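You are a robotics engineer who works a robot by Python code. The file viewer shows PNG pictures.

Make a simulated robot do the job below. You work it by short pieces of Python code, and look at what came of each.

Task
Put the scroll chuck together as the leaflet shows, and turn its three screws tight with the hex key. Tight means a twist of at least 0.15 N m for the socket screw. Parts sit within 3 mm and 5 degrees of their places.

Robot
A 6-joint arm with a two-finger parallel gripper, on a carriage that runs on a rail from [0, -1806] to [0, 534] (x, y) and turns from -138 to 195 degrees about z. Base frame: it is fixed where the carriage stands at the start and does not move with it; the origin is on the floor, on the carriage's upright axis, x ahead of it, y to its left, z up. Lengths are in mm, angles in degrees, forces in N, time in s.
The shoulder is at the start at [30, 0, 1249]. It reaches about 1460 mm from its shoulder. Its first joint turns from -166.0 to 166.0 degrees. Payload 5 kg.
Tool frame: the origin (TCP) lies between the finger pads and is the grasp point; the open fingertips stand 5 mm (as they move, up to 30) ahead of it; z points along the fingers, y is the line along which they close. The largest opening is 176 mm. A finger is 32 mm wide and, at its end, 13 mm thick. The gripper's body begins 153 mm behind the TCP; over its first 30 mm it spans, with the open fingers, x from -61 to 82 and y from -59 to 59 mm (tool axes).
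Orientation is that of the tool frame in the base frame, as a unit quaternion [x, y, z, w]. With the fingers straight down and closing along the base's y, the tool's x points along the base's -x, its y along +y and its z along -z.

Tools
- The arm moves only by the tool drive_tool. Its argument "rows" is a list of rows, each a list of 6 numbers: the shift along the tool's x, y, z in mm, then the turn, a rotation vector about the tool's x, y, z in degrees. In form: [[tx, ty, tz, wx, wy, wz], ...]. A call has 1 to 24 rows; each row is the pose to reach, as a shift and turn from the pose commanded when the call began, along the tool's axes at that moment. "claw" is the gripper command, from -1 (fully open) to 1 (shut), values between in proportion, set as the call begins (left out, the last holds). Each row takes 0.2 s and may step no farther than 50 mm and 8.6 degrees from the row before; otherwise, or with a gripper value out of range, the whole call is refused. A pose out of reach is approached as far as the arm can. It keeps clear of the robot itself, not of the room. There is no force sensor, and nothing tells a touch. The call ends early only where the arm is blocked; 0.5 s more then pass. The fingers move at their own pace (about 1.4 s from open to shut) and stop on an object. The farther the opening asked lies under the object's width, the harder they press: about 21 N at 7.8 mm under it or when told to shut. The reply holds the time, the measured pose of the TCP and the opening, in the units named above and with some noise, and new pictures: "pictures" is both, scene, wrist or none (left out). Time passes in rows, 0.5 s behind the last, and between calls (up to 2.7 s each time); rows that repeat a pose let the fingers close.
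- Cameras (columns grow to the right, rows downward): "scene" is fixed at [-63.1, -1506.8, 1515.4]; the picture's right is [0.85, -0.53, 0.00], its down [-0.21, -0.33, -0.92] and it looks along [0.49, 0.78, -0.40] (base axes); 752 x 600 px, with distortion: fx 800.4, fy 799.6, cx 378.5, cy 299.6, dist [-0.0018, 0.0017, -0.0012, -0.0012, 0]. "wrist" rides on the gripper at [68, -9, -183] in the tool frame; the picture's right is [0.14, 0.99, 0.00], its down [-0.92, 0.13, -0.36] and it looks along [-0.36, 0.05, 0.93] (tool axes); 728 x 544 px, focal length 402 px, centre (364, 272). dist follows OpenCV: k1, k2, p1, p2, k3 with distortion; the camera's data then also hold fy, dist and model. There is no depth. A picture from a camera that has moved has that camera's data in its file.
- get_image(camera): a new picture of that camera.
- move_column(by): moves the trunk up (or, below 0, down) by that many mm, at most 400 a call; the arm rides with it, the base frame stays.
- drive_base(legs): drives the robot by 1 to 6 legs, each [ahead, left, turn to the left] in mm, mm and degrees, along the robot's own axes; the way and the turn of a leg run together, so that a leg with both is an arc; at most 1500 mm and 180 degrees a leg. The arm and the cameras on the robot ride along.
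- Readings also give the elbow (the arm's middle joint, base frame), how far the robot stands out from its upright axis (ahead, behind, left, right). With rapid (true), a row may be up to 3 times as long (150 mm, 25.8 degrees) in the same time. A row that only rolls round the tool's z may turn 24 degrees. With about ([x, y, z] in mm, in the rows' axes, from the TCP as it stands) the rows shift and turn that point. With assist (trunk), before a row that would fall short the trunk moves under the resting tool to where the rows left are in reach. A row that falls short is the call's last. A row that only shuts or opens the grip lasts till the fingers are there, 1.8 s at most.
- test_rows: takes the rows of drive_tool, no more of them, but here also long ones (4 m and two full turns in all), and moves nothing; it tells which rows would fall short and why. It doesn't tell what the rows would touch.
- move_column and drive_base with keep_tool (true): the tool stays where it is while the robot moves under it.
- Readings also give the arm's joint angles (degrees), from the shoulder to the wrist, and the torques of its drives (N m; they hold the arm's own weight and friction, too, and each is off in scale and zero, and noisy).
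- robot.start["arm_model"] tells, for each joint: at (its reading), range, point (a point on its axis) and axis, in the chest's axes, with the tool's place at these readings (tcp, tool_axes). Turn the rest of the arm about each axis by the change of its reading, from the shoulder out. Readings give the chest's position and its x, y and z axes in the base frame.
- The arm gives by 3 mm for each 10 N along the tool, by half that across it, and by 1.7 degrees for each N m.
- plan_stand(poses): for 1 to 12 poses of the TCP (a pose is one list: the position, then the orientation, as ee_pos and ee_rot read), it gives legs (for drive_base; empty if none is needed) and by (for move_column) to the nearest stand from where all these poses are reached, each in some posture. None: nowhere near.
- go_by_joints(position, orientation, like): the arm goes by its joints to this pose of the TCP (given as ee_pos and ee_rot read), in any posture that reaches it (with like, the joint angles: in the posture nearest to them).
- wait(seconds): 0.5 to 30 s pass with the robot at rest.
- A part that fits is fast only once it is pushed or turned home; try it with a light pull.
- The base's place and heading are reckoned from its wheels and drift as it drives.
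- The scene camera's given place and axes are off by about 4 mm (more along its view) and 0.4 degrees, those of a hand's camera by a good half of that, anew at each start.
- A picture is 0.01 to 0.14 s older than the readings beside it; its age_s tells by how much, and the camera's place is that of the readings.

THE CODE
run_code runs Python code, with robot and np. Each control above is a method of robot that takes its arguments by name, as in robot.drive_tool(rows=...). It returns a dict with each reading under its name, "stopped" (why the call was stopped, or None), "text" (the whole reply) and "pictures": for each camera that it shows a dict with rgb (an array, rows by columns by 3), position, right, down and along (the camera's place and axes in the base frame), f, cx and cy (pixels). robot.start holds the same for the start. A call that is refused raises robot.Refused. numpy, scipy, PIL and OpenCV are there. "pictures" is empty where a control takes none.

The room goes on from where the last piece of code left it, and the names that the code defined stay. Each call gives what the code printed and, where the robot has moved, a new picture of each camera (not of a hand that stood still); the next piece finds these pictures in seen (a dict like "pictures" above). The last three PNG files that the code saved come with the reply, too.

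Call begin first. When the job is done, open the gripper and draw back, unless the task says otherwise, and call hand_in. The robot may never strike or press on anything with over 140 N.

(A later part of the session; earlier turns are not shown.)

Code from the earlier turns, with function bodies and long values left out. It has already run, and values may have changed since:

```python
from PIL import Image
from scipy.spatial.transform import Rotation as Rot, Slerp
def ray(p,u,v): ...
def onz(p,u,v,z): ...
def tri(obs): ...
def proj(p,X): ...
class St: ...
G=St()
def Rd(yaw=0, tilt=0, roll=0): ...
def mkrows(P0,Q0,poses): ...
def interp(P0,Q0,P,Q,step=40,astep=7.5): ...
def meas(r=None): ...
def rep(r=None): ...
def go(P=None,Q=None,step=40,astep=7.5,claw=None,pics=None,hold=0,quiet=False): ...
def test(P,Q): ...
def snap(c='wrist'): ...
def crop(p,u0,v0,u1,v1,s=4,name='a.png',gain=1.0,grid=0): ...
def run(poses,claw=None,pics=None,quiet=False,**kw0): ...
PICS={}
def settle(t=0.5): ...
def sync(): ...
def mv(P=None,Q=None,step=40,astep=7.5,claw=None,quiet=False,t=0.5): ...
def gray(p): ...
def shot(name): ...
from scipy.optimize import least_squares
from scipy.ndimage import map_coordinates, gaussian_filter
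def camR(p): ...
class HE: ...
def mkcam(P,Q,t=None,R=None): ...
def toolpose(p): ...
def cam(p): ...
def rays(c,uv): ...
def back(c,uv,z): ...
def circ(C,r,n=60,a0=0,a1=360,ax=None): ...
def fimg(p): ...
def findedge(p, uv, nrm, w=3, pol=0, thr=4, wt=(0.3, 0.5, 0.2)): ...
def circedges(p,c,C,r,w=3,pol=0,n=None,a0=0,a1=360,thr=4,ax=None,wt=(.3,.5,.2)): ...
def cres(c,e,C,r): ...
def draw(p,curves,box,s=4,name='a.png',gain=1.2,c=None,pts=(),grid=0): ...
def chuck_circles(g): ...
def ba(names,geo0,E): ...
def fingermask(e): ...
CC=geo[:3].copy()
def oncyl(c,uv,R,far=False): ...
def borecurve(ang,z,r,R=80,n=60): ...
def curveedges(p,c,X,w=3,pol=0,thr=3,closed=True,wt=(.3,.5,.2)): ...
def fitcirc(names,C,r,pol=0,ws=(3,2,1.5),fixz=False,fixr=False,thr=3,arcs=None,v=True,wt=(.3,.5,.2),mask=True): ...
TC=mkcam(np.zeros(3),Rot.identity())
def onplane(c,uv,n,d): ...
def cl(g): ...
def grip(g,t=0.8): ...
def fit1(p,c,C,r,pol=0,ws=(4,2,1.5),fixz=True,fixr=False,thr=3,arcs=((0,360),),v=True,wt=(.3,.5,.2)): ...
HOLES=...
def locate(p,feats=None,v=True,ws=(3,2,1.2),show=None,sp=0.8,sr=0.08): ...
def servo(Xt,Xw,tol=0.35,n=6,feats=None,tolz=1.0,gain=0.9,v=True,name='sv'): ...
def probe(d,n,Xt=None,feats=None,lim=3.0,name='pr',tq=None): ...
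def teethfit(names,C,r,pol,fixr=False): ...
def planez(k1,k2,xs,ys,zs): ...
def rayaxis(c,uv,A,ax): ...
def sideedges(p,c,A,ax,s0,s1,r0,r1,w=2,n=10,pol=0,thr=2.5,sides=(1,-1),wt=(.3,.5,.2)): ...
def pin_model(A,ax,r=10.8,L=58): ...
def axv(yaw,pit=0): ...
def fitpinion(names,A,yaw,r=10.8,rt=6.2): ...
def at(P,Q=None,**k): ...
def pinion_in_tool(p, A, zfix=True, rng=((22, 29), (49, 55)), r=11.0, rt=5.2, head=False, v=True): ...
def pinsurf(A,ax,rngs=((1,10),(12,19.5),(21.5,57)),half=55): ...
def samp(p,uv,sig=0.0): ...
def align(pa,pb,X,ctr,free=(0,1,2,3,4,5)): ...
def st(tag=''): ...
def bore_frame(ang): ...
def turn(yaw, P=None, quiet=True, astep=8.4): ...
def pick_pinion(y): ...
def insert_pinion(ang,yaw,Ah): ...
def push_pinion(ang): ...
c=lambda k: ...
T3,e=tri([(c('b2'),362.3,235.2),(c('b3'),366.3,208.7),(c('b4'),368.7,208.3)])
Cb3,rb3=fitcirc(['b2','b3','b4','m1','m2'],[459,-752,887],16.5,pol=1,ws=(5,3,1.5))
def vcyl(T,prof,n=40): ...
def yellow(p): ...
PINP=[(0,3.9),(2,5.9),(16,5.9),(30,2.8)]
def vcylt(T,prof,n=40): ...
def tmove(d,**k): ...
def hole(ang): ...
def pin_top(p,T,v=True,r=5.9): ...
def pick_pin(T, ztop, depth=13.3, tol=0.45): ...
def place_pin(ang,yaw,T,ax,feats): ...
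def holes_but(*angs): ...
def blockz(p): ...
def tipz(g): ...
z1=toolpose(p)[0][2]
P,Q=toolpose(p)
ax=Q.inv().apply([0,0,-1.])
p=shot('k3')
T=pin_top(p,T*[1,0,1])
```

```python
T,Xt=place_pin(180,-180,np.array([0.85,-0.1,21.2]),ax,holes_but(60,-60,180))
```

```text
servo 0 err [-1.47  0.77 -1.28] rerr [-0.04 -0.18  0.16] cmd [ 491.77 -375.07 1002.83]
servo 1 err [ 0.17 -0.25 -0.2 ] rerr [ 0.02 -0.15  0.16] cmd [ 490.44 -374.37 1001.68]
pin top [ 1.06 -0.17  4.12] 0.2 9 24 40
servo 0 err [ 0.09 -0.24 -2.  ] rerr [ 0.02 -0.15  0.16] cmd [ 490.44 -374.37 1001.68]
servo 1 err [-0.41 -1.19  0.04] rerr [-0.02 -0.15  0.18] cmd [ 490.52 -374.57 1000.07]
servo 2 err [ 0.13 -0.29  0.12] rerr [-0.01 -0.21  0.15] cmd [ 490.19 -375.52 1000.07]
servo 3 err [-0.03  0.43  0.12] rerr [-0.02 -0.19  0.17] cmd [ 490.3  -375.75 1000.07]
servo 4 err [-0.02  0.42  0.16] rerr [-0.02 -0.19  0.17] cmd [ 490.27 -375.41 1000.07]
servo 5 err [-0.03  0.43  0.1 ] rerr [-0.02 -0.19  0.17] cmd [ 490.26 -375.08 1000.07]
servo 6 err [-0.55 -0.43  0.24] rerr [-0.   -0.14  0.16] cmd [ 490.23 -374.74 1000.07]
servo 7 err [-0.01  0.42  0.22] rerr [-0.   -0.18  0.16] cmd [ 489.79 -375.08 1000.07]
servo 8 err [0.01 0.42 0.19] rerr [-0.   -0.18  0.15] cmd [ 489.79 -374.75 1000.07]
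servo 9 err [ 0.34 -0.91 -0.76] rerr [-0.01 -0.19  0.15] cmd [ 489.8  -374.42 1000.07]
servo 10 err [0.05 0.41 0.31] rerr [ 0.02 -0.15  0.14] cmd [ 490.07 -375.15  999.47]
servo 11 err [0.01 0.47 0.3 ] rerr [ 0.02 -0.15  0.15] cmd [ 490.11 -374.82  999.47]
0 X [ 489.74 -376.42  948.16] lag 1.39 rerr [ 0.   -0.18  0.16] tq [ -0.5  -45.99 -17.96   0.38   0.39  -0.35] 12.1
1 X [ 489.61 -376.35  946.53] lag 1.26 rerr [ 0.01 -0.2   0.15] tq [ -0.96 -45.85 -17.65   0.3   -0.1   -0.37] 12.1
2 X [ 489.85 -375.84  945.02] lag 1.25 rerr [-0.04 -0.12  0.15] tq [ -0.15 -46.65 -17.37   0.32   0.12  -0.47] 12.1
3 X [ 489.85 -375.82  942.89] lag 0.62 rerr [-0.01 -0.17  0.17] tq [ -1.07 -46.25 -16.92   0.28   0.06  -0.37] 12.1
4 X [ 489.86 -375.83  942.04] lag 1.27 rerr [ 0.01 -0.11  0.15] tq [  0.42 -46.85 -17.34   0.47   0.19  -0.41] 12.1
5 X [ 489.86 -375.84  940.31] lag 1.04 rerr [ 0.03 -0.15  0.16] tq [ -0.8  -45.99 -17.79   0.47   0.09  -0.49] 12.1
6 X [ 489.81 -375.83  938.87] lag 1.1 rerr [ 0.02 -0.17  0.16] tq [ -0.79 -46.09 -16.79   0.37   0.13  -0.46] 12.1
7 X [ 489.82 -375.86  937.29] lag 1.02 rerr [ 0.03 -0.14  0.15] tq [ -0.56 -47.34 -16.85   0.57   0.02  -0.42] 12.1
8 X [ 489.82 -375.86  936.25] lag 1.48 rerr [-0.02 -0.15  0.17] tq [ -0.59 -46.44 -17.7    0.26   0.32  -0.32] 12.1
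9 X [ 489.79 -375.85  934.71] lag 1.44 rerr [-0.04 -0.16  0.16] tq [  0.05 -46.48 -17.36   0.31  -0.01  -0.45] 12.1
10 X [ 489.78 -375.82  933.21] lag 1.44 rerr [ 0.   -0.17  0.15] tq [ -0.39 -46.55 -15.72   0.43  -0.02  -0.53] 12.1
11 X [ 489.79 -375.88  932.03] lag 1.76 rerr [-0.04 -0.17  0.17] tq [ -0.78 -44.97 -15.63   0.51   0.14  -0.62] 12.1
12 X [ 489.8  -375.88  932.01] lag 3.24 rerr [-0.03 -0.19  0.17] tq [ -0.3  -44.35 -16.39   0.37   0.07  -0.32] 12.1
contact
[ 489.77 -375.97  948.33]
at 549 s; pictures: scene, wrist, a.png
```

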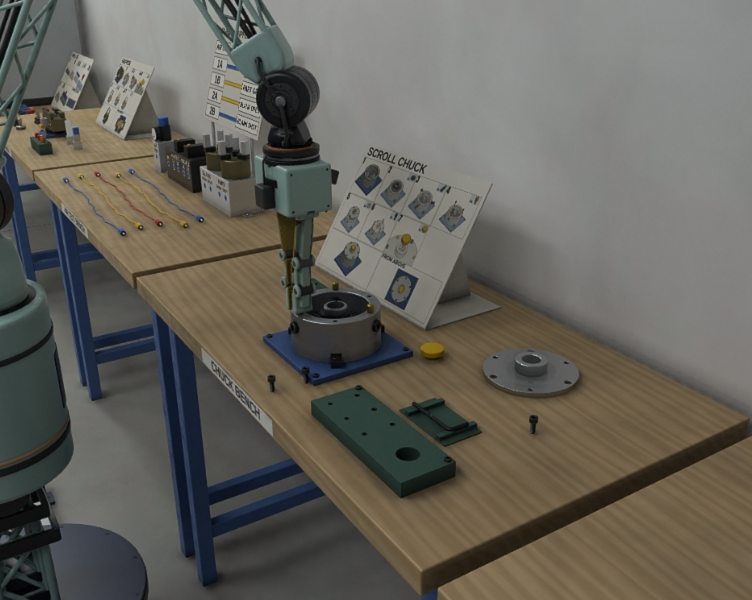

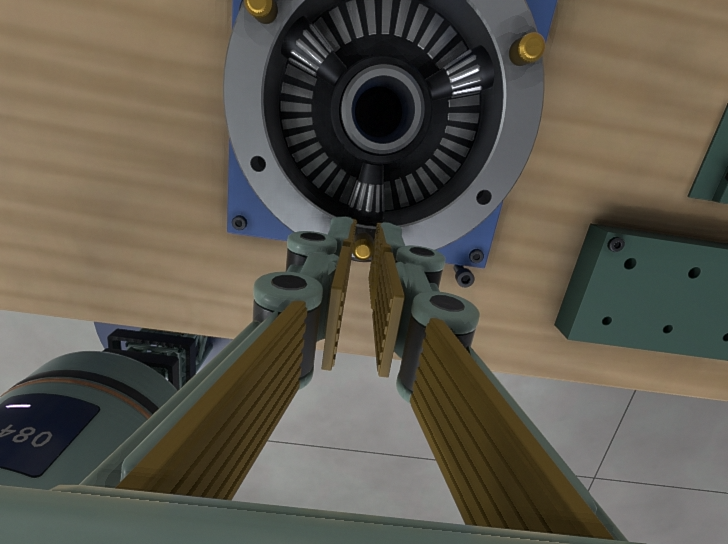

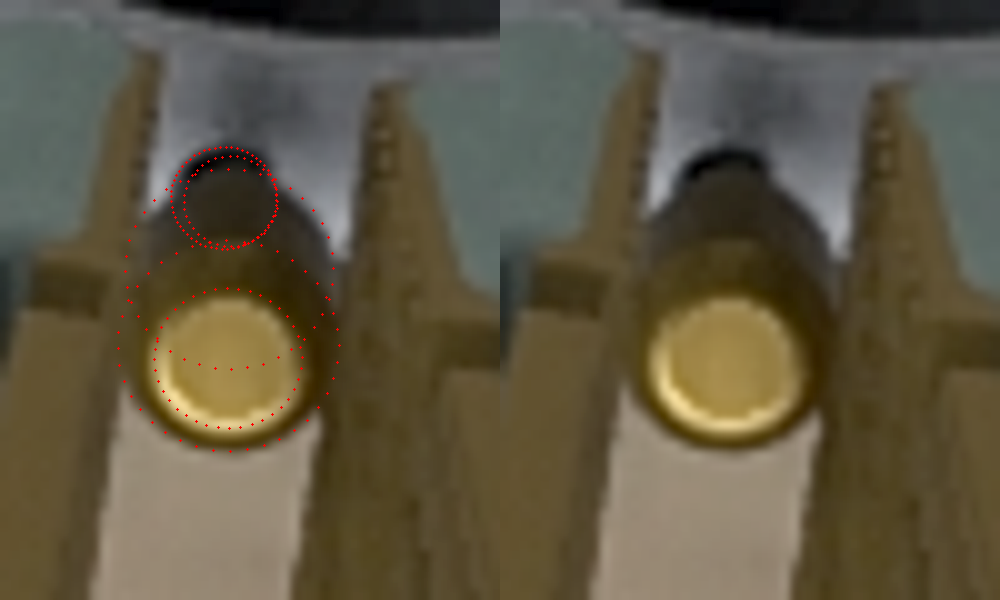

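```python
mv(G.P+[0,0,2],quiet=True); grip(24); mv(G.P+[0,0,50],step=10,quiet=True)
SH=holes_but(60,-60,180)+[(np.array([CC[0],CC[1],947.39]),15.76,1,0,360)]
turn(-120,[560,-376,1030]); mv(claw=-1,quiet=True)
at([575,-350,1010],Rd(-120,28),t=1); p=shot('e0'); locate(p,SH)
at([560,-376,1030],Rd(-60,0),quiet=True)
at([560,-376,1030],Rd(30,0),quiet=True)
at([575,-402,1010],Rd(100,28)); p=shot('e1'); locate(p,SH)
at([560,-376,1030],Rd(30,0),quiet=True); G.yaw=30
p=shot('e2'); locate(p,SH)
rows=[]
for k in('e0','e1'):
    ims=[]
    for a in(-60,60,180):
        u,v=np.round(proj(c(k),hole(a)+[0,0,8])); ims.append(draw(PICS[k],vcyl(hole(a)+[0,0,16],PINP[:3],24),(u-25,v-25,u+25,v+25),9,None,gain=1.3))
    rows.append(np.hstack(ims))
Image.fromarray(np.vstack(rows)).save('a.png')
```

```text
gap 23.8
t 560.9 pos [ 577.1 -350.6 1011.1] err [ 0.1 -1.5  1.8] rerr [ 0.09 -0.17 -0.03] gap 176.1 stop None
loc [ 576.2  -350.18 1010.44] d [-0.87 -0.04 -0.53 -0.06  0.06  0.03] sd [0.09 0.09 0.12] n 4 mad 0.09 vs cmd [-0.8  -1.08  1.14] [ 0.05 -0.11 -0.01]
t 570.1 pos [ 576.9 -401.8 1011.5] err [-0.1 -0.7  2.2] rerr [ 0.02 -0.05 -0.06] gap 176.1 stop None
loc [ 576.56 -402.26 1010.14] d [-0.28 -0.01 -0.67 -0.02  0.    0.  ] sd [0.09 0.1  0.13] n 4 mad 0.09 vs cmd [-0.44 -1.16  0.84] [-0.1  -0.06 -0.03]
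loc [ 560.65 -375.83 1029.63] d [-1.26 -0.17  0.04  0.02  0.02 -0.03] sd [0.1  0.12 0.15] n 4 mad 0.09 vs cmd [-1.35 -0.73  0.33] [ 0.06 -0.01  0.08]
at 573 s; pictures: scene, wrist, a.png
```

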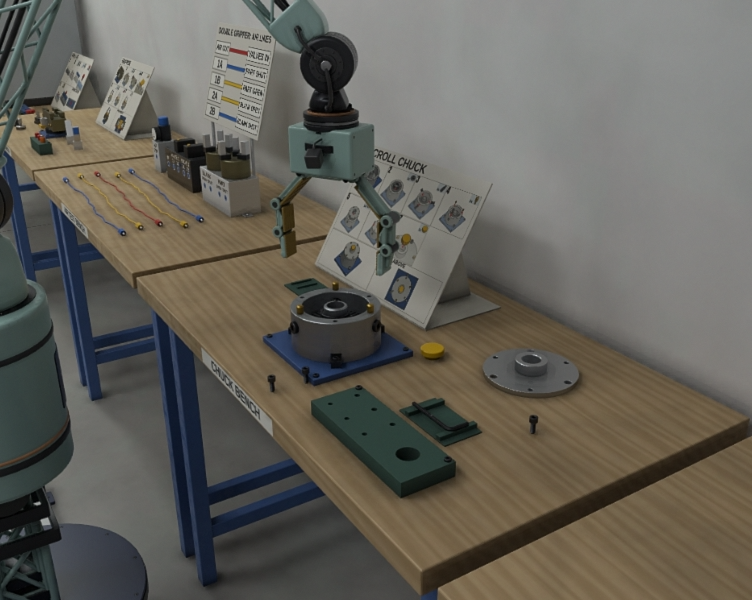

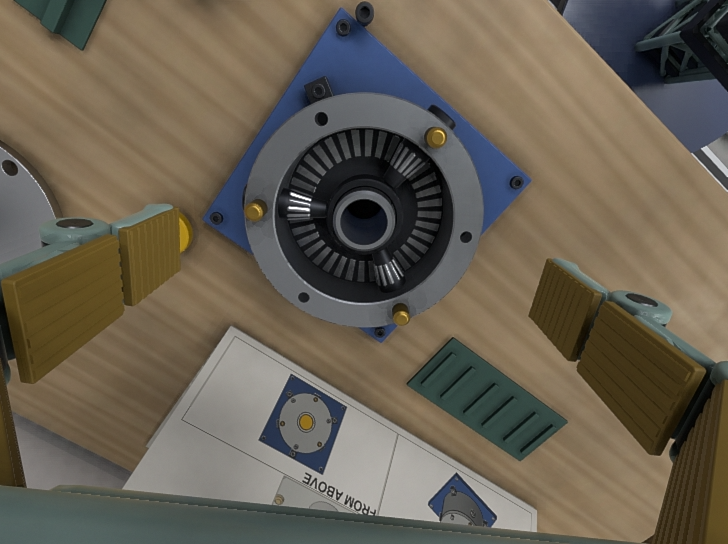

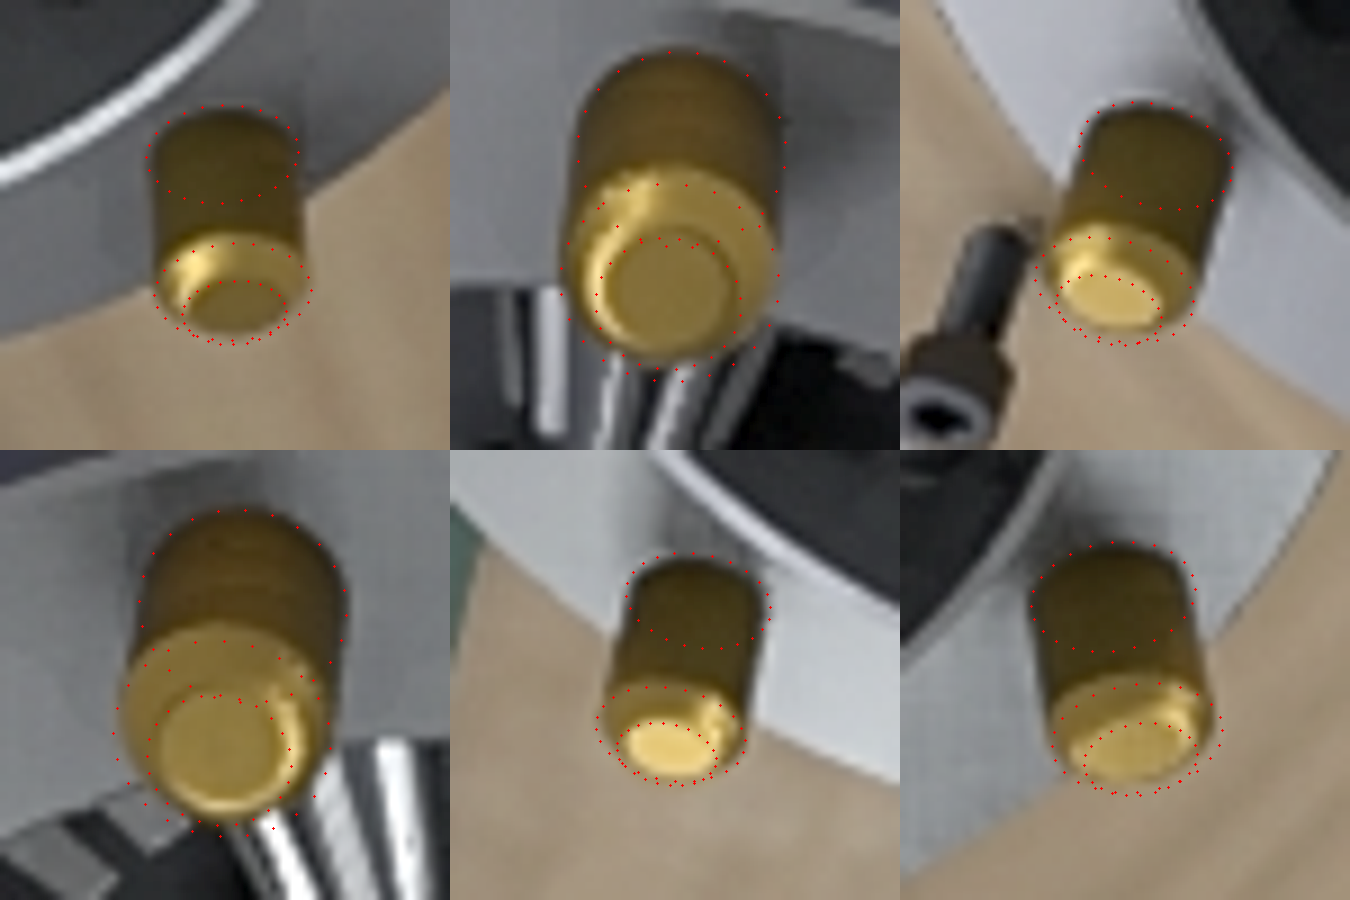

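```python
turn(0,[700,-600,1030]); mv(claw=cl(130),quiet=True)
Cc=back(c('m4'),(362,265),890)[0]; print(Cc)
at([Cc[0],Cc[1],960]); shot('v0')
at([Cc[0]-10,Cc[1],945],Rd(0,30)); shot('v1'); print(G.last['joint angles'])
at([Cc[0],Cc[1],960],Rd(0,0),quiet=True)
turn(-90); shot('v2')
at([Cc[0],Cc[1]+10,950],Rd(-90,20)); shot('v3')
at([Cc[0],Cc[1],960],Rd(-90,0),quiet=True)
Image.fromarray(np.hstack([crop(PICS[k],244,100,484,370,3,None,1.1,20) for k in('v0','v1')])).save('a.png')
```

```text
[ 787.44 -636.56  890.  ]
t 578.3 pos [ 788.4 -637.4  960.8] err [-1.04 -1.74  1.5 ] rerr [-0.11 -0.23 -0.11] gap 129.6 stop None
t 580.0 pos [ 777.7 -637.5  944.5] err [-1.74 -1.84  0.2 ] rerr [ 0.25  0.34 -0.05] gap 129.6 stop None
[47.6, 46.4, 0.0, 88.9, 44.5, 31.7, -83.5]
t 585.4 pos [ 788.5 -625.3  950. ] err [-0.94  0.36  0.7 ] rerr [ 0.05 -0.07  0.09] gap 129.6 stop None
at 587 s; pictures: scene, wrist, a.png
```

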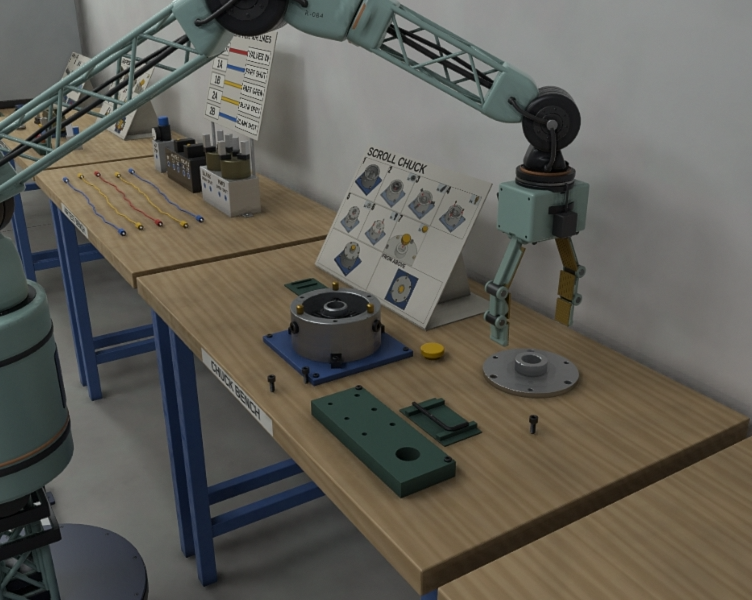

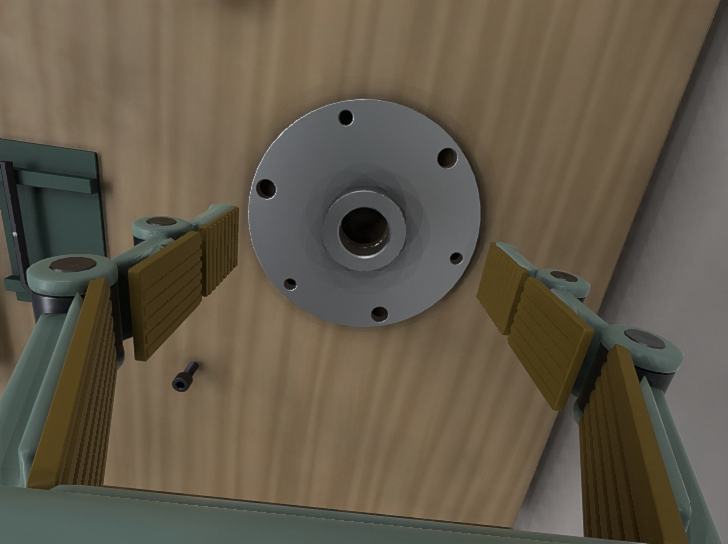

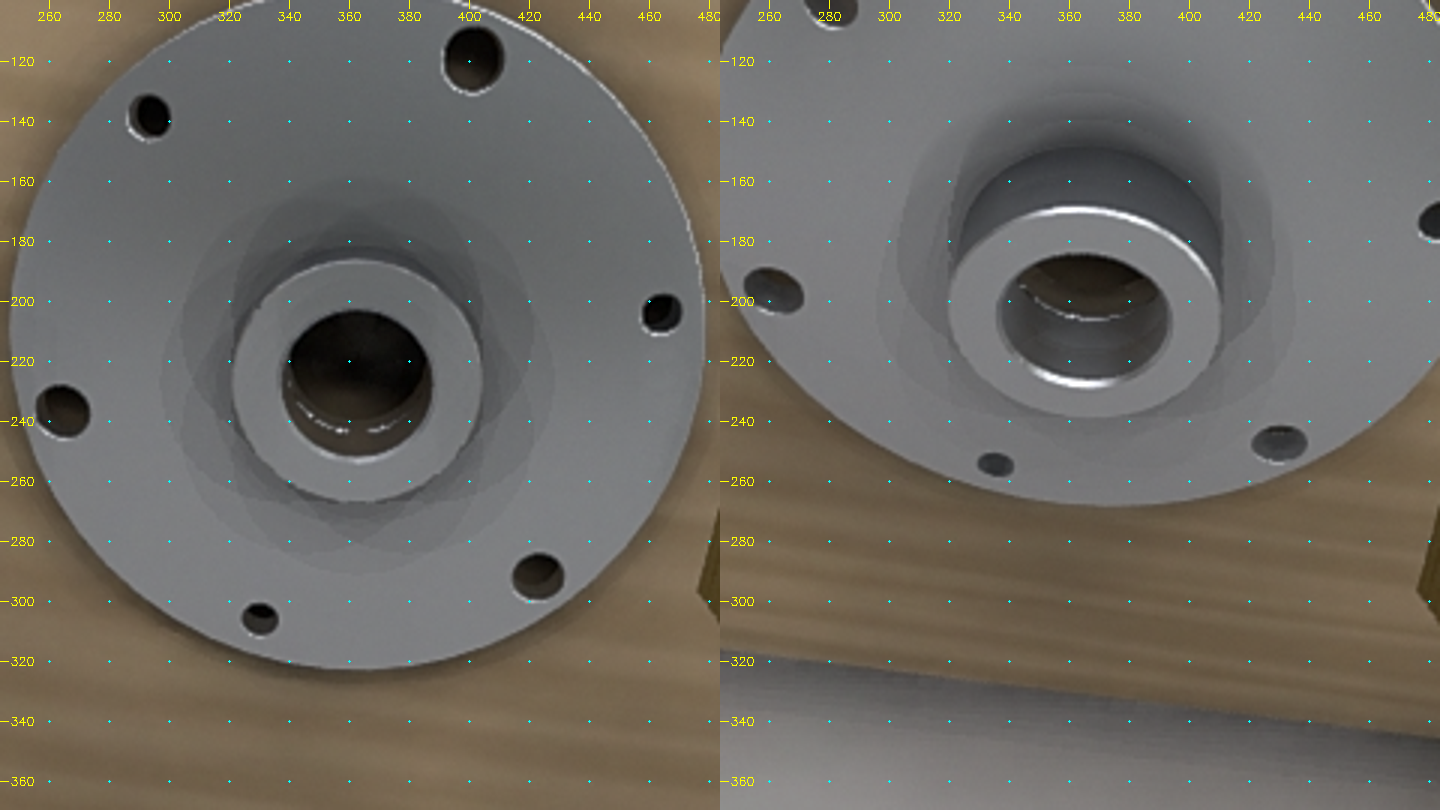

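```python
pts=[(401,119.5),(464,204),(423,292),(330,306),(264.5,236.5),(293,138.5)]
Xh=back(c('v0'),pts,870); m=Xh.mean(0); print(m,np.hypot(*(Xh-m)[:,:2].T),np.degrees(np.arctan2(*(Xh-m)[:,1::-1].T)))
def coverholes(x,rb=6.6,rs=4.6):
    return [(np.array([x[0]+69.92*np.cos(np.radians(x[3]+60*k)),x[1]+69.92*np.sin(np.radians(x[3]+60*k)),x[2]]),rb if k%2==0 else rs) for k in range(6)]
def fitcover(p,cm,x,ks=range(6),ws=(4,2,1.5),v=True):
    x=np.r_[x[:4],6.6,4.6]
    for w in ws:
        E={k:circedges(p,cm,*coverholes(x,x[4],x[5])[k],w=w,pol=1,thr=6,n=36) for k in ks}
        f=lambda x:np.concatenate([cres(cm,e,*coverholes(x,x[4],x[5])[k]) for k,e in E.items() if len(e)])
        s=least_squares(f,x,loss='cauchy',f_scale=.3); x=s.x
    if v: print('cover',x,np.median(np.abs(s.fun)).round(2),len(s.fun))
    return x
a0=np.degrees(np.arctan2(*(Xh-m)[0,1::-1]))
for k in('v0','v2','v3','m4'):
    xc=fitcover(PICS[k],c(k),[m[0],m[1],870,a0])
ns=['v0','v1','v2','v3','m4']
Chub,rhub=fitcirc(ns,[m[0],m[1],889],26,ws=(4,2,1.5),thr=3,mask=False)
Cin,rin=fitcirc(ns,[m[0],m[1],889],15,pol=1,ws=(4,2,1.5),thr=3,mask=False)
Co,ro=fitcirc(ns,[m[0],m[1],869],80,arcs='far',ws=(4,2,1.5),thr=3,mask=False)
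```

```text
[ 788.47 -638.2   870.  ] [69.84 70.03 70.12 70.1  69.86 70.11] [ 167.66  107.66   47.69  -12.41  -72.49 -132.34]
cover [ 788.26 -638.05  870.46  167.61    6.35    4.43] 0.11 216
cover [ 788.62 -637.88  870.64  167.64    6.35    4.43] 0.11 216
cover [ 788.49 -637.4   870.2   167.66    6.4     4.51] 0.14 216
cover [ 789.21 -636.67  870.64  167.65    6.34    4.41] 0.09 216
C [ 788.68 -638.06  888.84] r 27.02 mad 0.27 386
C [ 788.75 -638.11  888.49] r 16.38 mad 0.2 349
C [ 788.77 -638.19  869.3 ] r 80.0 mad 0.21 398
at 587 s; pictures: none, as the robot has not moved
```

```python
p=PICS['c0']; print(back(c('c0'),[(248,48),(516,92),(456,324),(239,296)],872))
def plate_lines(g):
    x0,x1,y0,y1,z=g
    return [(0,x0,y0,y1,-1,z),(0,x1,y0,y1,1,z),(1,y0,x0,x1,-1,z),(1,y1,x0,x1,1,z)]
BLUE=(1.0,0.0,-1.0)
def lineedges(p,cm,L,w,n=60):
    a,v,t0,t1,sg,z=L
    if (cm['position'][a]-v)*sg>0: return np.zeros((0,2))     # the side face shows: no clean outline
    t=np.linspace(t0+3,t1-3,n); X=np.zeros((n,3)); X[:,a]=v; X[:,1-a]=t; X[:,2]=z
    if np.min((X-cm['position'])@cm['along'])<30: return np.zeros((0,2))
    uv=proj(cm,X); X2=X.copy(); X2[:,a]+=sg
    tt=np.gradient(uv,axis=0); nr=np.stack([tt[:,1],-tt[:,0]],1); nr/=np.linalg.norm(nr,axis=1)[:,None]; nr*=np.sign((nr*(proj(cm,X2)-uv)).sum(1))[:,None]
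    e,ok=findedge(p,uv,nr,w,1,12,BLUE)
    im=fimg(p); g=lambda q:np.stack([map_coordinates(im[...,i],[q[:,1],q[:,0]],order=1,mode='nearest') for i in range(3)],-1)
    ci,co=g(e-nr*3),g(e+nr*3); ok&=(ci[:,2]>ci[:,0]*1.3)&(co[:,0]>co[:,2]*1.15)&(co[:,2]>co[:,0]*0.5)
    return e[ok]
def lres(cm,e,L):
    X=back(cm,e,L[5]); return (X[:,L[0]]-L[1])*cm['f']/np.linalg.norm(X-cm['position'],axis=1)
g=np.array([465,655,-471,-281,872.])
ns=['c%d'%i for i in range(8)]+['t0','d0','d1','d2','d4','d7','d9','d11','s7','s8','s9','top3','e2']
for w in(6,3,1.5):
    E=[(c(k),j,lineedges(PICS[k],c(k),L,w)) for k in ns for j,L in enumerate(plate_lines(g))]
    s=least_squares(lambda g:np.concatenate([lres(cm,e,plate_lines(g)[j]) for cm,j,e in E if len(e)]),g,loss='cauchy',f_scale=.3); g=s.x
print(g,np.median(np.abs(s.fun)),len(s.fun)); PLATE=plate_lines(g)
def locate(p,feats=None,v=True,ws=(4,2,1.2),sp=0.8,sr=0.08,plate=True):
    feats=HOLES if feats is None else feats
    P0,Q0=toolpose(p); d=np.zeros(6)
    for w in ws:
        cm=mkcam(P0+d[:3],Rot.from_rotvec(d[3:],degrees=True)*Q0); E=[]
        for C,r,pol,a0,a1 in feats:
            e=circedges(p,cm,C,r,w=min(w,3),pol=pol,thr=5,a0=a0,a1=a1,n=24 if r<8 else None)
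            if len(e)<12: continue
            if r<8:
                X=back(cm,e,C[2]); s=least_squares(lambda x:np.hypot(X[:,0]-x[0],X[:,1]-x[1])-r,C[:2],loss='cauchy',f_scale=.15)
                good=np.abs(s.fun)<0.25
                if good.sum()<15: continue
                e=e[good]
            E.append((e,C,r))
        EL=[(e,L) for L in (PLATE if plate else []) for e in [lineedges(p,cm,L,w,40)] if len(e)>3]
        if not E and not EL: print('locate: nothing seen'); p['nloc']=0; return P0,Q0
        def f(d):
            cm=mkcam(P0+d[:3],Rot.from_rotvec(d[3:],degrees=True)*Q0)
            return np.concatenate([cres(cm,e,C,r)/0.3 for e,C,r in E]+[lres(cm,e,L)/0.4 for e,L in EL])
        def fr(d):
            r=f(d); r=np.sign(r)*np.sqrt(np.log1p(r*r))
            return np.r_[r,d[:3]/sp,d[3:]/sr]
        s=least_squares(fr,d); d=s.x
    sd=np.sqrt(np.diag(np.linalg.inv(s.jac.T@s.jac))); p['sd']=sd[:3]
    p['Pf']=P0+d[:3]; p['Qf']=Rot.from_rotvec(d[3:],degrees=True)*Q0
    if v: print('loc',p['Pf'],'d',d,'sd',sd[:3],'n',len(E),[len(e) for e,L in EL],'mad',round(np.median(np.abs(f(d)))*.3,2),'vs cmd',p['Pf']-p['Pc'],(p['Qf']*p['Qc'].inv()).as_rotvec(degrees=True))
    return p['Pf'],p['Qf']
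for k in('s5','s6','top3','e2','k4'):
    q=dict(PICS[k]); print(k,q['Pf']); locate(q,[])
```

```text
[[ 460.62 -475.49  872.  ]
 [ 460.59 -277.23  872.  ]
 [ 657.91 -276.72  872.  ]
 [ 658.28 -475.32  872.  ]]
[ 459.79  659.49 -475.72 -276.1   871.21] 0.07708393562821374 3335
s5 [ 558.17 -377.88 1021.59]
loc [ 558.19 -377.74 1021.74] d [-0.33  0.13 -0.14  0.01  0.01  0.03] sd [0.21 0.25 0.21] n 0 [38, 19, 15] mad 0.04 vs cmd [-1.81 -1.74  1.74] [ 0.05  0.16 -0.01]
s6 [ 557.96 -375.61  948.69]
loc [ 557.83 -375.46  948.83] d [-0.14  0.27 -0.05  0.   -0.   -0.06] sd [0.12 0.18 0.16] n 0 [38, 16, 13] mad 0.04 vs cmd [-1.91 -0.93  0.81] [0.21 0.01 0.02]
top3 [ 560.02 -376.19 1029.74]
loc [ 560.07 -376.25 1029.98] d [-0.13  0.86 -0.27  0.03 -0.   -0.01] sd [0.23 0.23 0.13] n 0 [26, 29, 32, 25] mad 0.05 vs cmd [-1.93 -1.15  0.68] [ 0.12  0.02 -0.21]
e2 [ 560.65 -375.83 1029.63]
loc [ 560.68 -375.8  1029.65] d [-1.23 -0.13  0.06  0.03  0.04 -0.07] sd [0.21 0.22 0.14] n 0 [38, 15, 40, 17] mad 0.03 vs cmd [-1.32 -0.7   0.35] [0.07 0.01 0.04]
k4 [ 593.95 -436.32 1027.12]
loc [ 593.94 -436.37 1027.35] d [-0.02  0.11  0.09 -0.    0.   -0.04] sd [0.24 0.24 0.17] n 0 [14, 15, 24, 12] mad 0.04 vs cmd [-2.74 -0.21  0.35] [ 0.08 -0.01 -0.07]
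at 587 s; pictures: none, as the robot has not moved
```

```python
mv(claw=cl(72),quiet=True)
turn(-12.35); at([788.6,-637.9,930],step=10,quiet=True)
p=shot('v4'); P,Q=toolpose(p)
xt=fitcover(p,TC,[0,0,P[2]-870.5,0],ks=(0,1,5,3))
tmove([xt[0],xt[1],xt[2]-33.5],step=5)
p=st(); xt=fitcover(p,TC,[0,0,33.5,0],ks=(0,1,5,3))
grip(42,1.0); p=st(); xt=fitcover(p,TC,xt,ks=(0,1,5,3))
tmove([0,0,-25],step=4); p=st(); xt=fitcover(p,TC,xt,ks=(0,1,5,3))
draw(p,[circ(C,r) for C,r in coverholes(xt,xt[4],xt[5])],(200,80,530,390),3,c=TC);
```

```text
cover [ 0.4  -0.59 59.45 -0.22  6.37  4.49] 0.12 144
t 594.0 pos [ 788.3 -639.9  904. ] err [-1.78 -2.41  0.65] rerr [ 0.14  0.22 -0.17] gap 71.8 stop None
 P [ 788.18 -639.01  903.59] d [-1.9  -1.52  0.24] tq [ -0.15 -81.16 -23.03   0.36   0.1   -0.38] gap 71.8
cover [ 0.04  0.41 33.02 -0.21  6.4   4.52] 0.11 144
gap 53.9
 P [ 788.29 -638.62  903.59] d [-1.79 -1.13  0.24] tq [  1.49 -82.58 -24.08  -0.07  -0.61  -0.33] gap 53.9
cover [ 0.06 -0.12 33.04 -0.2   6.39  4.5 ] 0.13 144
t 598.1 pos [ 789.  -638.2  927.5] err [-1.08 -0.71 -0.85] rerr [ 0.14  0.22 -0.17] gap 41.7 stop None
 P [ 788.59 -638.8   928.03] d [-1.49 -1.31 -0.32] tq [ -0.36 -80.47 -24.99   0.38   0.33  -0.34] gap 41.7
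cover [-0.4  -0.85 27.02 -0.96  5.54  9.64] 0.05 43
at 598 s; pictures: scene, wrist, a.png
```

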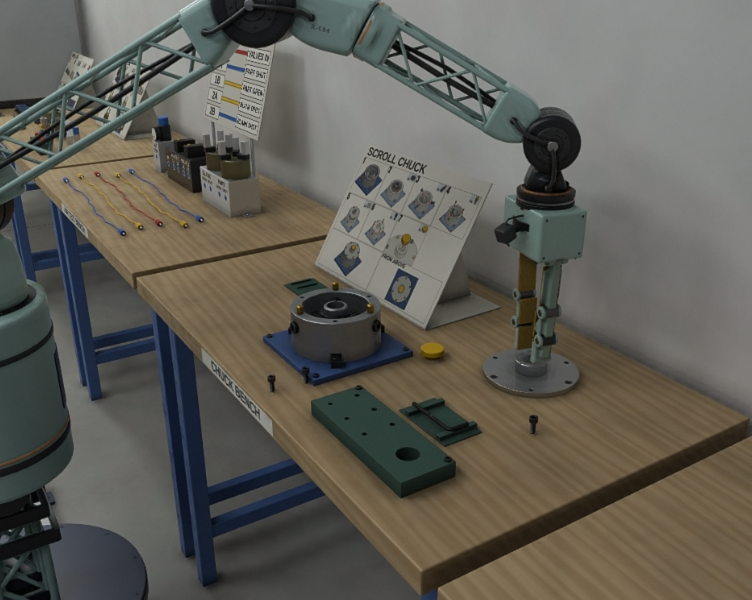

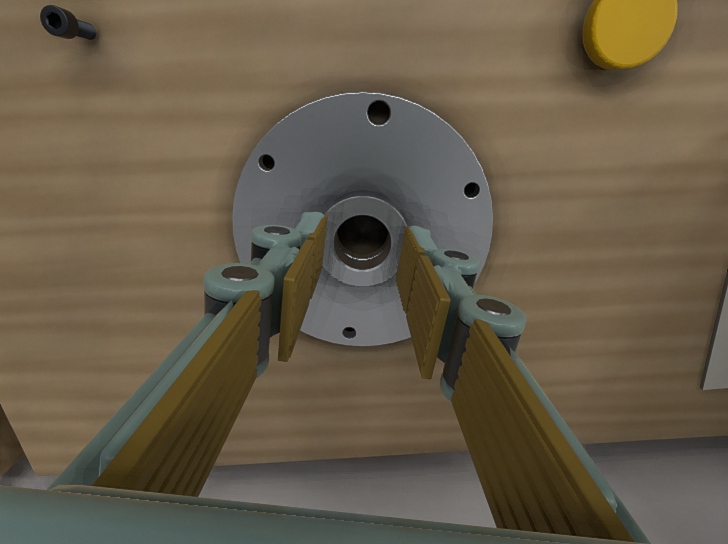

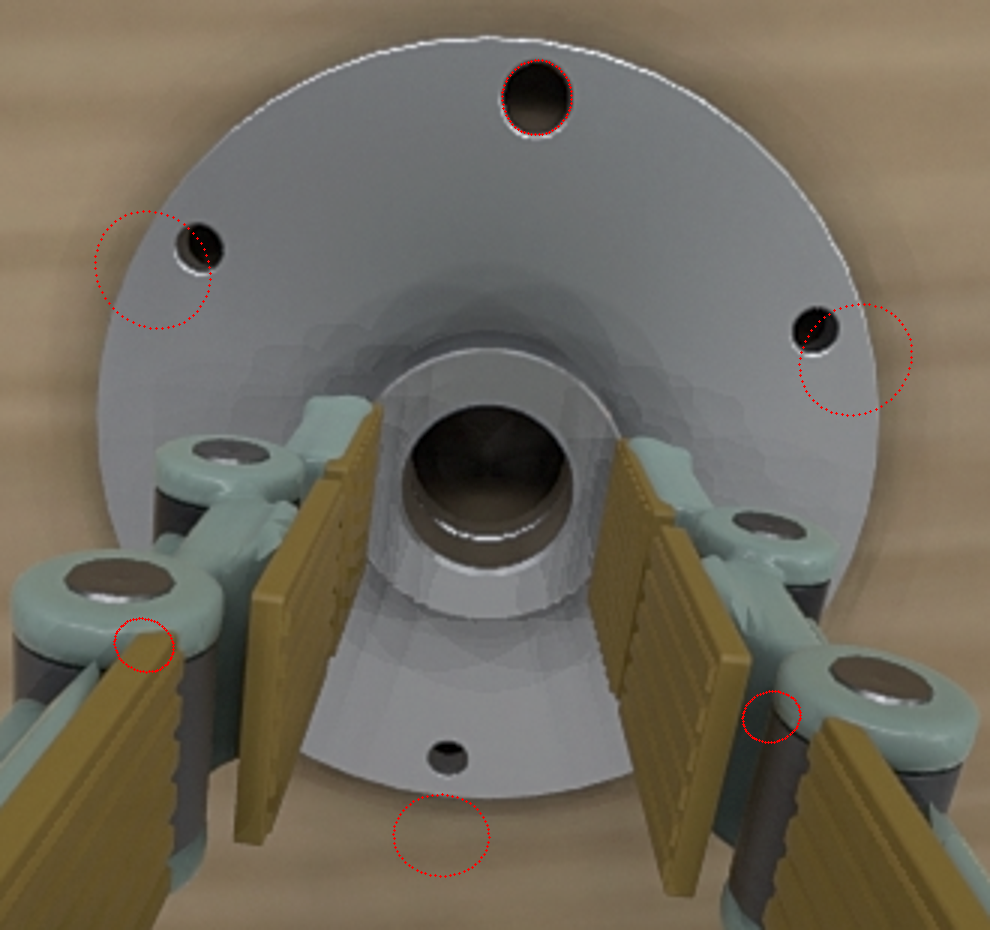

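```python
grip(70)
p=shot('v5'); xt=fitcover(p,TC,[0,0,57.5,0],ks=(0,1,5,3))
tmove([xt[0],xt[1],xt[2]-32.3],step=5)
p=st(); xt=fitcover(p,TC,[0,0,32.3,0],ks=(0,1,5,3))
grip(0,2.0); p=st(); xt=fitcover(p,TC,xt,ks=(0,1,5,3))
for i in range(8):
    tmove([0,0,-1],quiet=True); p=st(i); xt=fitcover(p,TC,xt,ks=(0,1,5,3))
    if xt[2]>36: break
```

```text
gap 69.7
cover [-0.1  -0.26 57.95 -0.65  6.37  4.48] 0.1 144
t 601.7 pos [ 787.6 -638.4  901.7] err [-2.52 -0.63 -1.  ] rerr [ 0.14  0.22 -0.17] gap 69.7 stop None
 P [ 787.89 -638.46  902.66] d [-2.23 -0.69 -0.04] tq [  0.11 -81.2  -22.91   0.34   0.09  -0.45] gap 69.7
cover [-0.51  0.47 32.93 -0.63  6.4   4.5 ] 0.11 144
gap 54.1
 P [ 787.86 -638.02  902.77] d [-2.26 -0.25  0.06] tq [ -0.19 -81.58 -23.05   0.18  -0.27  -0.44] gap 54.1
cover [-0.56 -0.14 32.95 -0.63  6.4   4.5 ] 0.13 144
0 P [ 787.89 -638.02  902.76] d [-2.23 -0.25 -0.94] tq [  0.08 -84.22 -25.84   0.37   0.28  -0.37] gap 54.1
cover [-0.56 -0.14 32.93 -0.63  6.41  4.5 ] 0.12 144
1 P [ 787.9  -638.01  902.75] d [-2.22 -0.24 -1.96] tq [ -0.9  -85.79 -26.15   0.4    0.17  -0.36] gap 54.1
cover [-0.56 -0.14 32.91 -0.63  6.41  4.51] 0.13 144
2 P [ 787.91 -638.05  902.78] d [-2.21 -0.28 -2.92] tq [  0.15 -89.82 -29.22   0.5   -0.06  -0.56] gap 54.1
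cover [-0.56 -0.14 32.91 -0.63  6.4   4.51] 0.14 144
3 P [ 787.76 -638.72  902.89] d [-2.36 -0.95 -3.82] tq [  1.49 -93.26 -29.44  -0.15  -0.53  -0.4 ] gap 54.1
cover [-0.57 -0.11 33.02 -0.64  6.4   4.51] 0.14 144
4 P [ 788.36 -639.52  903.36] d [-1.76 -1.75 -4.35] tq [ -0.94 -95.66 -30.86   0.32  -0.38  -0.47] gap 54.1
cover [-0.57 -0.13 33.15 -0.64  6.4   4.52] 0.14 144
5 P [ 787.69 -638.3   904.69] d [-2.43 -0.53 -4.01] tq [ -1.09 -95.3  -29.59   0.54   0.39  -0.44] gap 54.1
cover [-0.58 -0.13 34.44 -0.71  6.4   4.5 ] 0.14 144
6 P [ 788.03 -638.46  904.92] d [-2.09 -0.69 -4.78] tq [ -1.03 -95.49 -30.11   0.39   0.09  -0.5 ] gap 54.1
cover [-0.59 -0.13 34.55 -0.71  6.39  4.51] 0.15 144
7 P [ 788.61 -638.81  905.96] d [-1.51 -1.05 -4.74] tq [ -0.58 -96.42 -31.56   0.4    0.17  -0.37] gap 54.1
cover [-0.55 -0.13 36.01 -0.76  6.37  4.5 ] 0.13 144
at 612 s; pictures: scene, wrist
```

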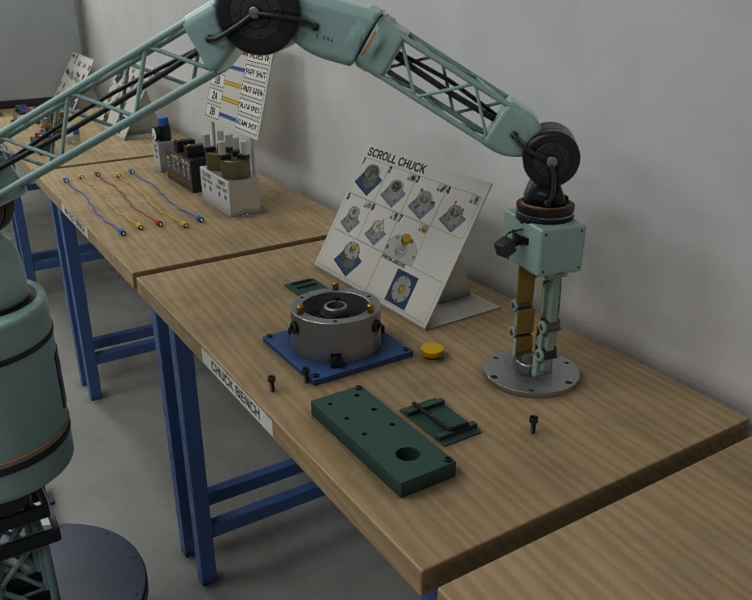

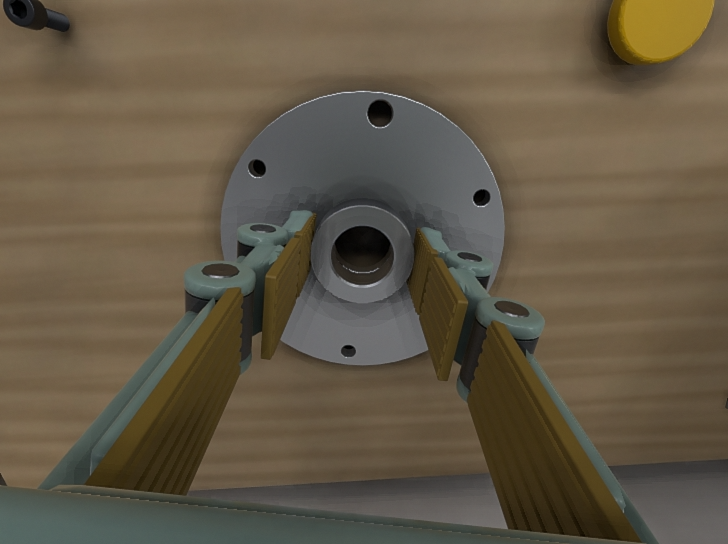

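```python
tmove([0,0,5],step=2,quiet=True); grip(70)
tmove([0,0,-30],step=10,quiet=True); grip(170,1.5)
p=shot('v6'); P,Q=toolpose(p); xt=fitcover(p,TC,[0,0,P[2]-870.5,-0.7])
turn(G.yaw+0.7)
tmove([xt[0],xt[1],xt[2]-18],step=8)
p=st(); xt=fitcover(p,TC,[0,0,18,0])
tmove([xt[0],xt[1],xt[2]-6],step=4)
p=st(); xt=fitcover(p,TC,[0,0,6,0])
```

```text
gap 70.4
gap 169.7
cover [-1.08 -0.24 65.58 -0.76  6.35  4.47] 0.12 214
t 622.6 pos [ 788.8 -639.7  888.7] err [-2.33 -1.48  0.58] rerr [0.13 0.1  0.06] gap 169.7 stop None
 P [ 788.56 -639.7   889.08] d [-2.57 -1.47  0.96] tq [ -0.2  -82.51 -24.2    0.33  -0.02  -0.38] gap 169.7
cover [-1.05  1.   18.77  0.08  6.42  4.52] 0.13 215
t 624.2 pos [ 791.3 -639.3  874.4] err [-1.06 -1.84 -0.95] rerr [0.13 0.1  0.06] gap 169.7 stop None
 P [ 791.42 -639.46  875.17] d [-0.95 -2.   -0.19] tq [ -1.39 -82.42 -23.67   0.38   0.31  -0.41] gap 169.7
cover [ 1.66 -0.51  5.39  0.08  6.44  4.54] 0.13 215
at 624 s; pictures: scene, wrist
```

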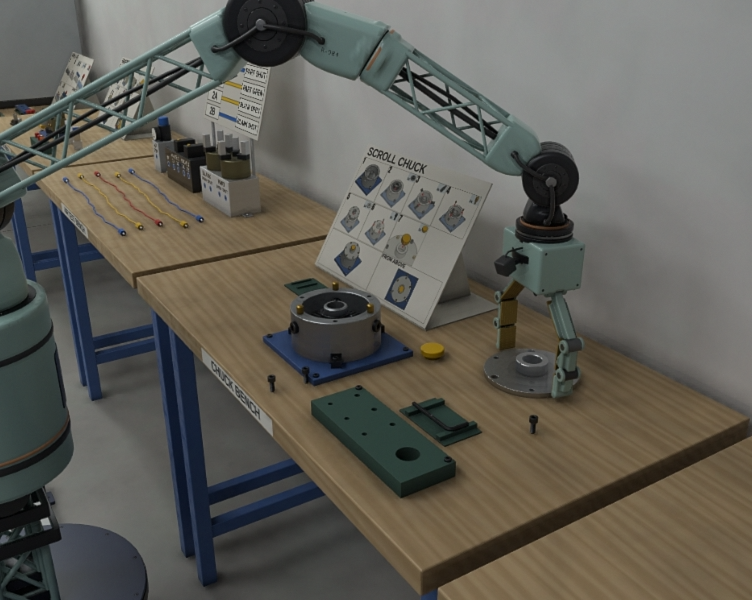

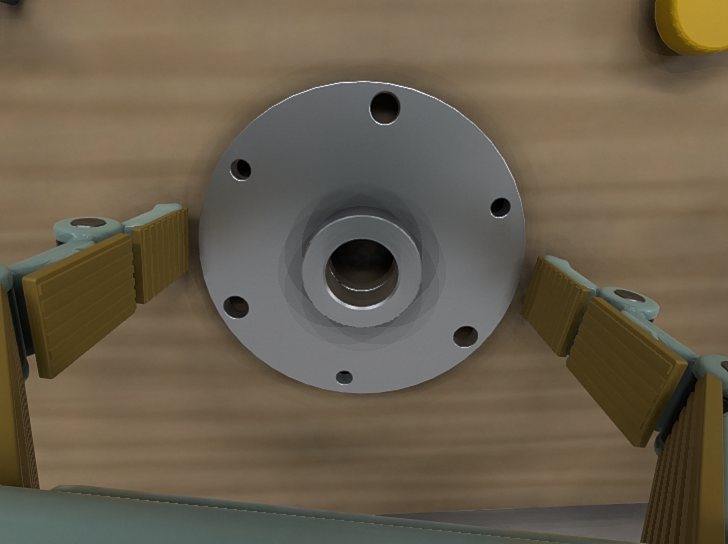

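```python
tmove([1.2,-0.4,1.8],quiet=True); p=st(); xt=fitcover(p,TC,[0.5,0,3.6,0])
grip(164); p=st(); xt=fitcover(p,TC,xt)
grip(140,1.5); p=st(); xt=fitcover(p,TC,xt); z0=xt[2]
for i in range(10):
    tmove([0,0,-1],quiet=True); p=st(i); xt=fitcover(p,TC,xt)
    if xt[2]>z0+2: break
```

```text
P [ 789.13 -638.13  873.56] d [-1.98 -0.52  0.01] tq [ -1.17 -82.18 -22.76   0.38   0.32  -0.43] gap 169.7
cover [ 0.72 -0.83  3.42  0.07  6.44  4.56] 0.15 215
gap 163.5
 P [ 788.87 -638.58  873.55] d [-2.24 -0.97  0.  ] tq [ -0.36 -81.5  -23.16   0.4    0.21  -0.39] gap 163.5
cover [ 0.57 -0.35  3.47  0.08  6.44  4.54] 0.14 216
gap 159.6
 P [ 789.75 -637.14  871.9 ] d [-1.36  0.47 -1.65] tq [  3.59 -86.39 -27.89   1.1    1.7   -0.45] gap 159.6
cover [ 0.41 -0.11  1.92  0.06  6.45  4.56] 0.14 216
0 P [ 789.8  -638.11  871.88] d [-1.3  -0.5  -2.67] tq [ -0.86 -91.3  -26.05  -0.12   0.19  -0.84] gap 159.7
cover [ 0.35 -0.08  1.76  0.07  6.44  4.55] 0.15 214
1 P [ 790.01 -638.4   872.12] d [-1.1  -0.79 -3.44] tq [  0.35 -92.99 -30.27   0.81   1.54  -1.02] gap 159.7
cover [ 0.3  -0.09  1.88  0.09  6.44  4.56] 0.15 216
2 P [ 790.82 -638.04  872.91] d [-0.29 -0.43 -3.64] tq [ -1.66 -96.01 -29.96   0.51   0.31  -0.68] gap 159.7
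cover [ 0.28 -0.09  2.    0.1   6.45  4.55] 0.15 216
3 P [ 790.13 -638.56  872.49] d [-0.98 -0.95 -5.07] tq [ -1.83 -99.45 -30.52   0.57   0.22  -0.38] gap 159.5
cover [ 0.28 -0.09  2.    0.1   6.45  4.55] 0.15 216
4 P [ 790.46 -638.85  872.69] d [-0.65 -1.25 -5.86] tq [ -0.72 -99.07 -31.67   0.33   0.34  -0.35] gap 159.5
cover [ 0.28 -0.09  2.01  0.1   6.45  4.55] 0.14 216
5 P [ 790.16 -638.95  874.65] d [-0.95 -1.34 -4.9 ] tq [ -0.93 -98.56 -30.91   0.36   0.31  -0.44] gap 159.5
cover [ 0.29 -0.08  2.    0.1   6.44  4.55] 0.15 216
6 P [ 789.55 -638.67  875.26] d [-1.56 -1.07 -5.29] tq [ -0.32 -98.69 -30.14   0.35   0.21  -0.36] gap 159.5
cover [ 0.3  -0.08  1.99  0.09  6.44  4.56] 0.15 216
7 P [ 789.86 -638.99  875.64] d [-1.24 -1.39 -5.91] tq [ -0.87 -98.23 -30.49   0.44   0.35  -0.31] gap 159.5
cover [ 0.3  -0.08  1.99  0.1   6.44  4.56] 0.15 216
8 P [ 789.99 -639.19  876.42] d [-1.12 -1.58 -6.13] tq [ -1.73 -98.58 -31.13   0.32   0.06  -0.42] gap 159.5
cover [ 0.32 -0.08  1.97  0.09  6.45  4.57] 0.16 216
9 P [ 791.07 -638.09  883.73] d [-0.04 -0.49  0.18] tq [ -0.72 -98.86 -31.23   0.34   0.25  -0.45] gap 159.5
cover [ 0.38 -0.08  1.93  0.1   6.5   4.61] 0.19 214
at 638 s; pictures: scene, wrist
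```

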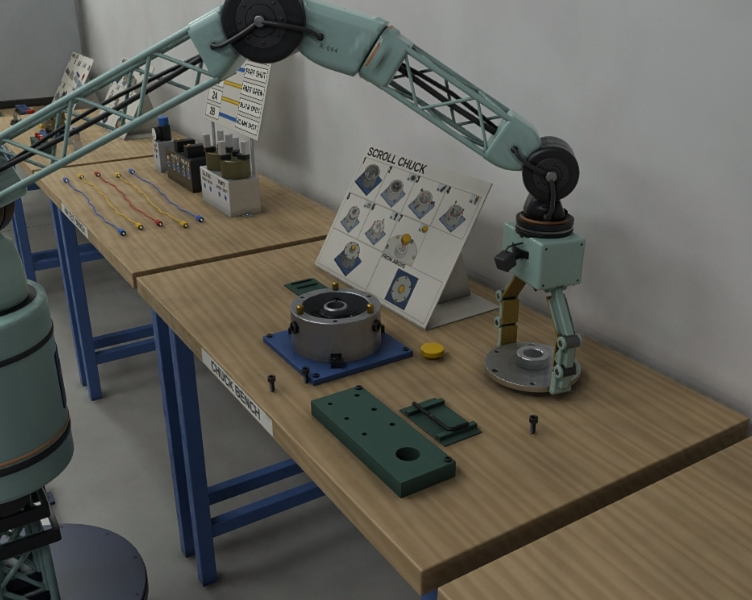

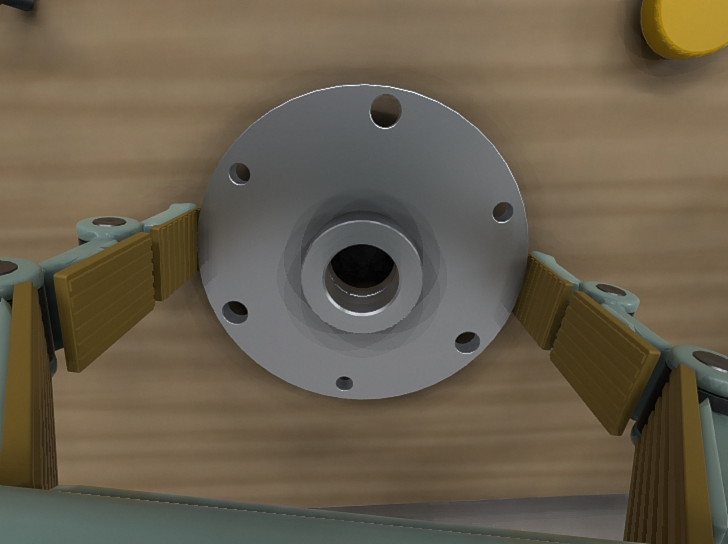

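```python
settle(6); p=st(); xt=fitcover(p,TC,xt)
def smooth(P,Q=None,vmax=12,quiet=True):
    P=np.array(P,float); Q=G.R if Q is None else Q; rv=(G.R.inv()*Q).as_rotvec(degrees=True)
    n=int(np.clip(np.ceil(1.57*np.linalg.norm(P-G.P)/vmax),3,24)); s=(1-np.cos(np.pi*np.arange(1,n+1)/n))/2
    run([(G.P+(P-G.P)*a,G.R*Rot.from_rotvec(rv*a,degrees=True)) for a in s],quiet=True); settle()
    if not quiet: rep()
assert xt[2]<2.6
smooth(G.P+[0,0,15],vmax=4); p=st(); xt=fitcover(p,TC,xt); assert xt[2]<2.6
smooth([G.P[0],G.P[1],1000],vmax=8); p=st(); xt=fitcover(p,TC,xt); assert xt[2]<2.8
smooth([CC[0]+1.5,CC[1]+0.8,1000],Rd(0),vmax=22); G.yaw=0; p=st(); xt=fitcover(p,TC,xt); locate(p,[])
```

```text
P [ 790.32 -638.14  883.93] d [-0.79 -0.54  0.38] tq [ -0.44 -98.66 -31.63   0.43   0.26  -0.48] gap 159.5
cover [ 0.39 -0.09  1.92  0.1   6.51  4.61] 0.19 215
 P [ 789.76 -639.23  897.99] d [-1.35 -1.63 -0.56] tq [ -0.31 -99.36 -31.15   0.4    0.28  -0.52] gap 159.5
cover [ 0.39 -0.08  1.97  0.12  6.54  4.65] 0.23 214
 P [ 788.72 -638.25 1001.05] d [-2.39 -0.64  1.05] tq [ -0.49 -97.27 -32.83   0.41   0.18  -0.4 ] gap 159.5
cover [ 0.41 -0.05  2.    0.15  6.58  4.59] 0.18 179
 P [ 558.69 -376.53 1000.94] d [-2.5  -1.36  0.94] tq [ -1.16 -61.57 -23.77   0.5    0.19  -0.49] gap 159.5
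cover [ 0.34 -0.04  2.15  0.14  6.54  4.61] 0.16 208
loc [ 559.25 -375.59 1000.98] d [ 0.55  0.94  0.04  0.03 -0.01  0.01] sd [0.19 0.24 0.24] n 0 [38, 12, 9] mad 0.04 vs cmd [-1.94 -0.42  0.98] [ 0.48  0.06 -0.07]
at 658 s; pictures: scene, wrist
```

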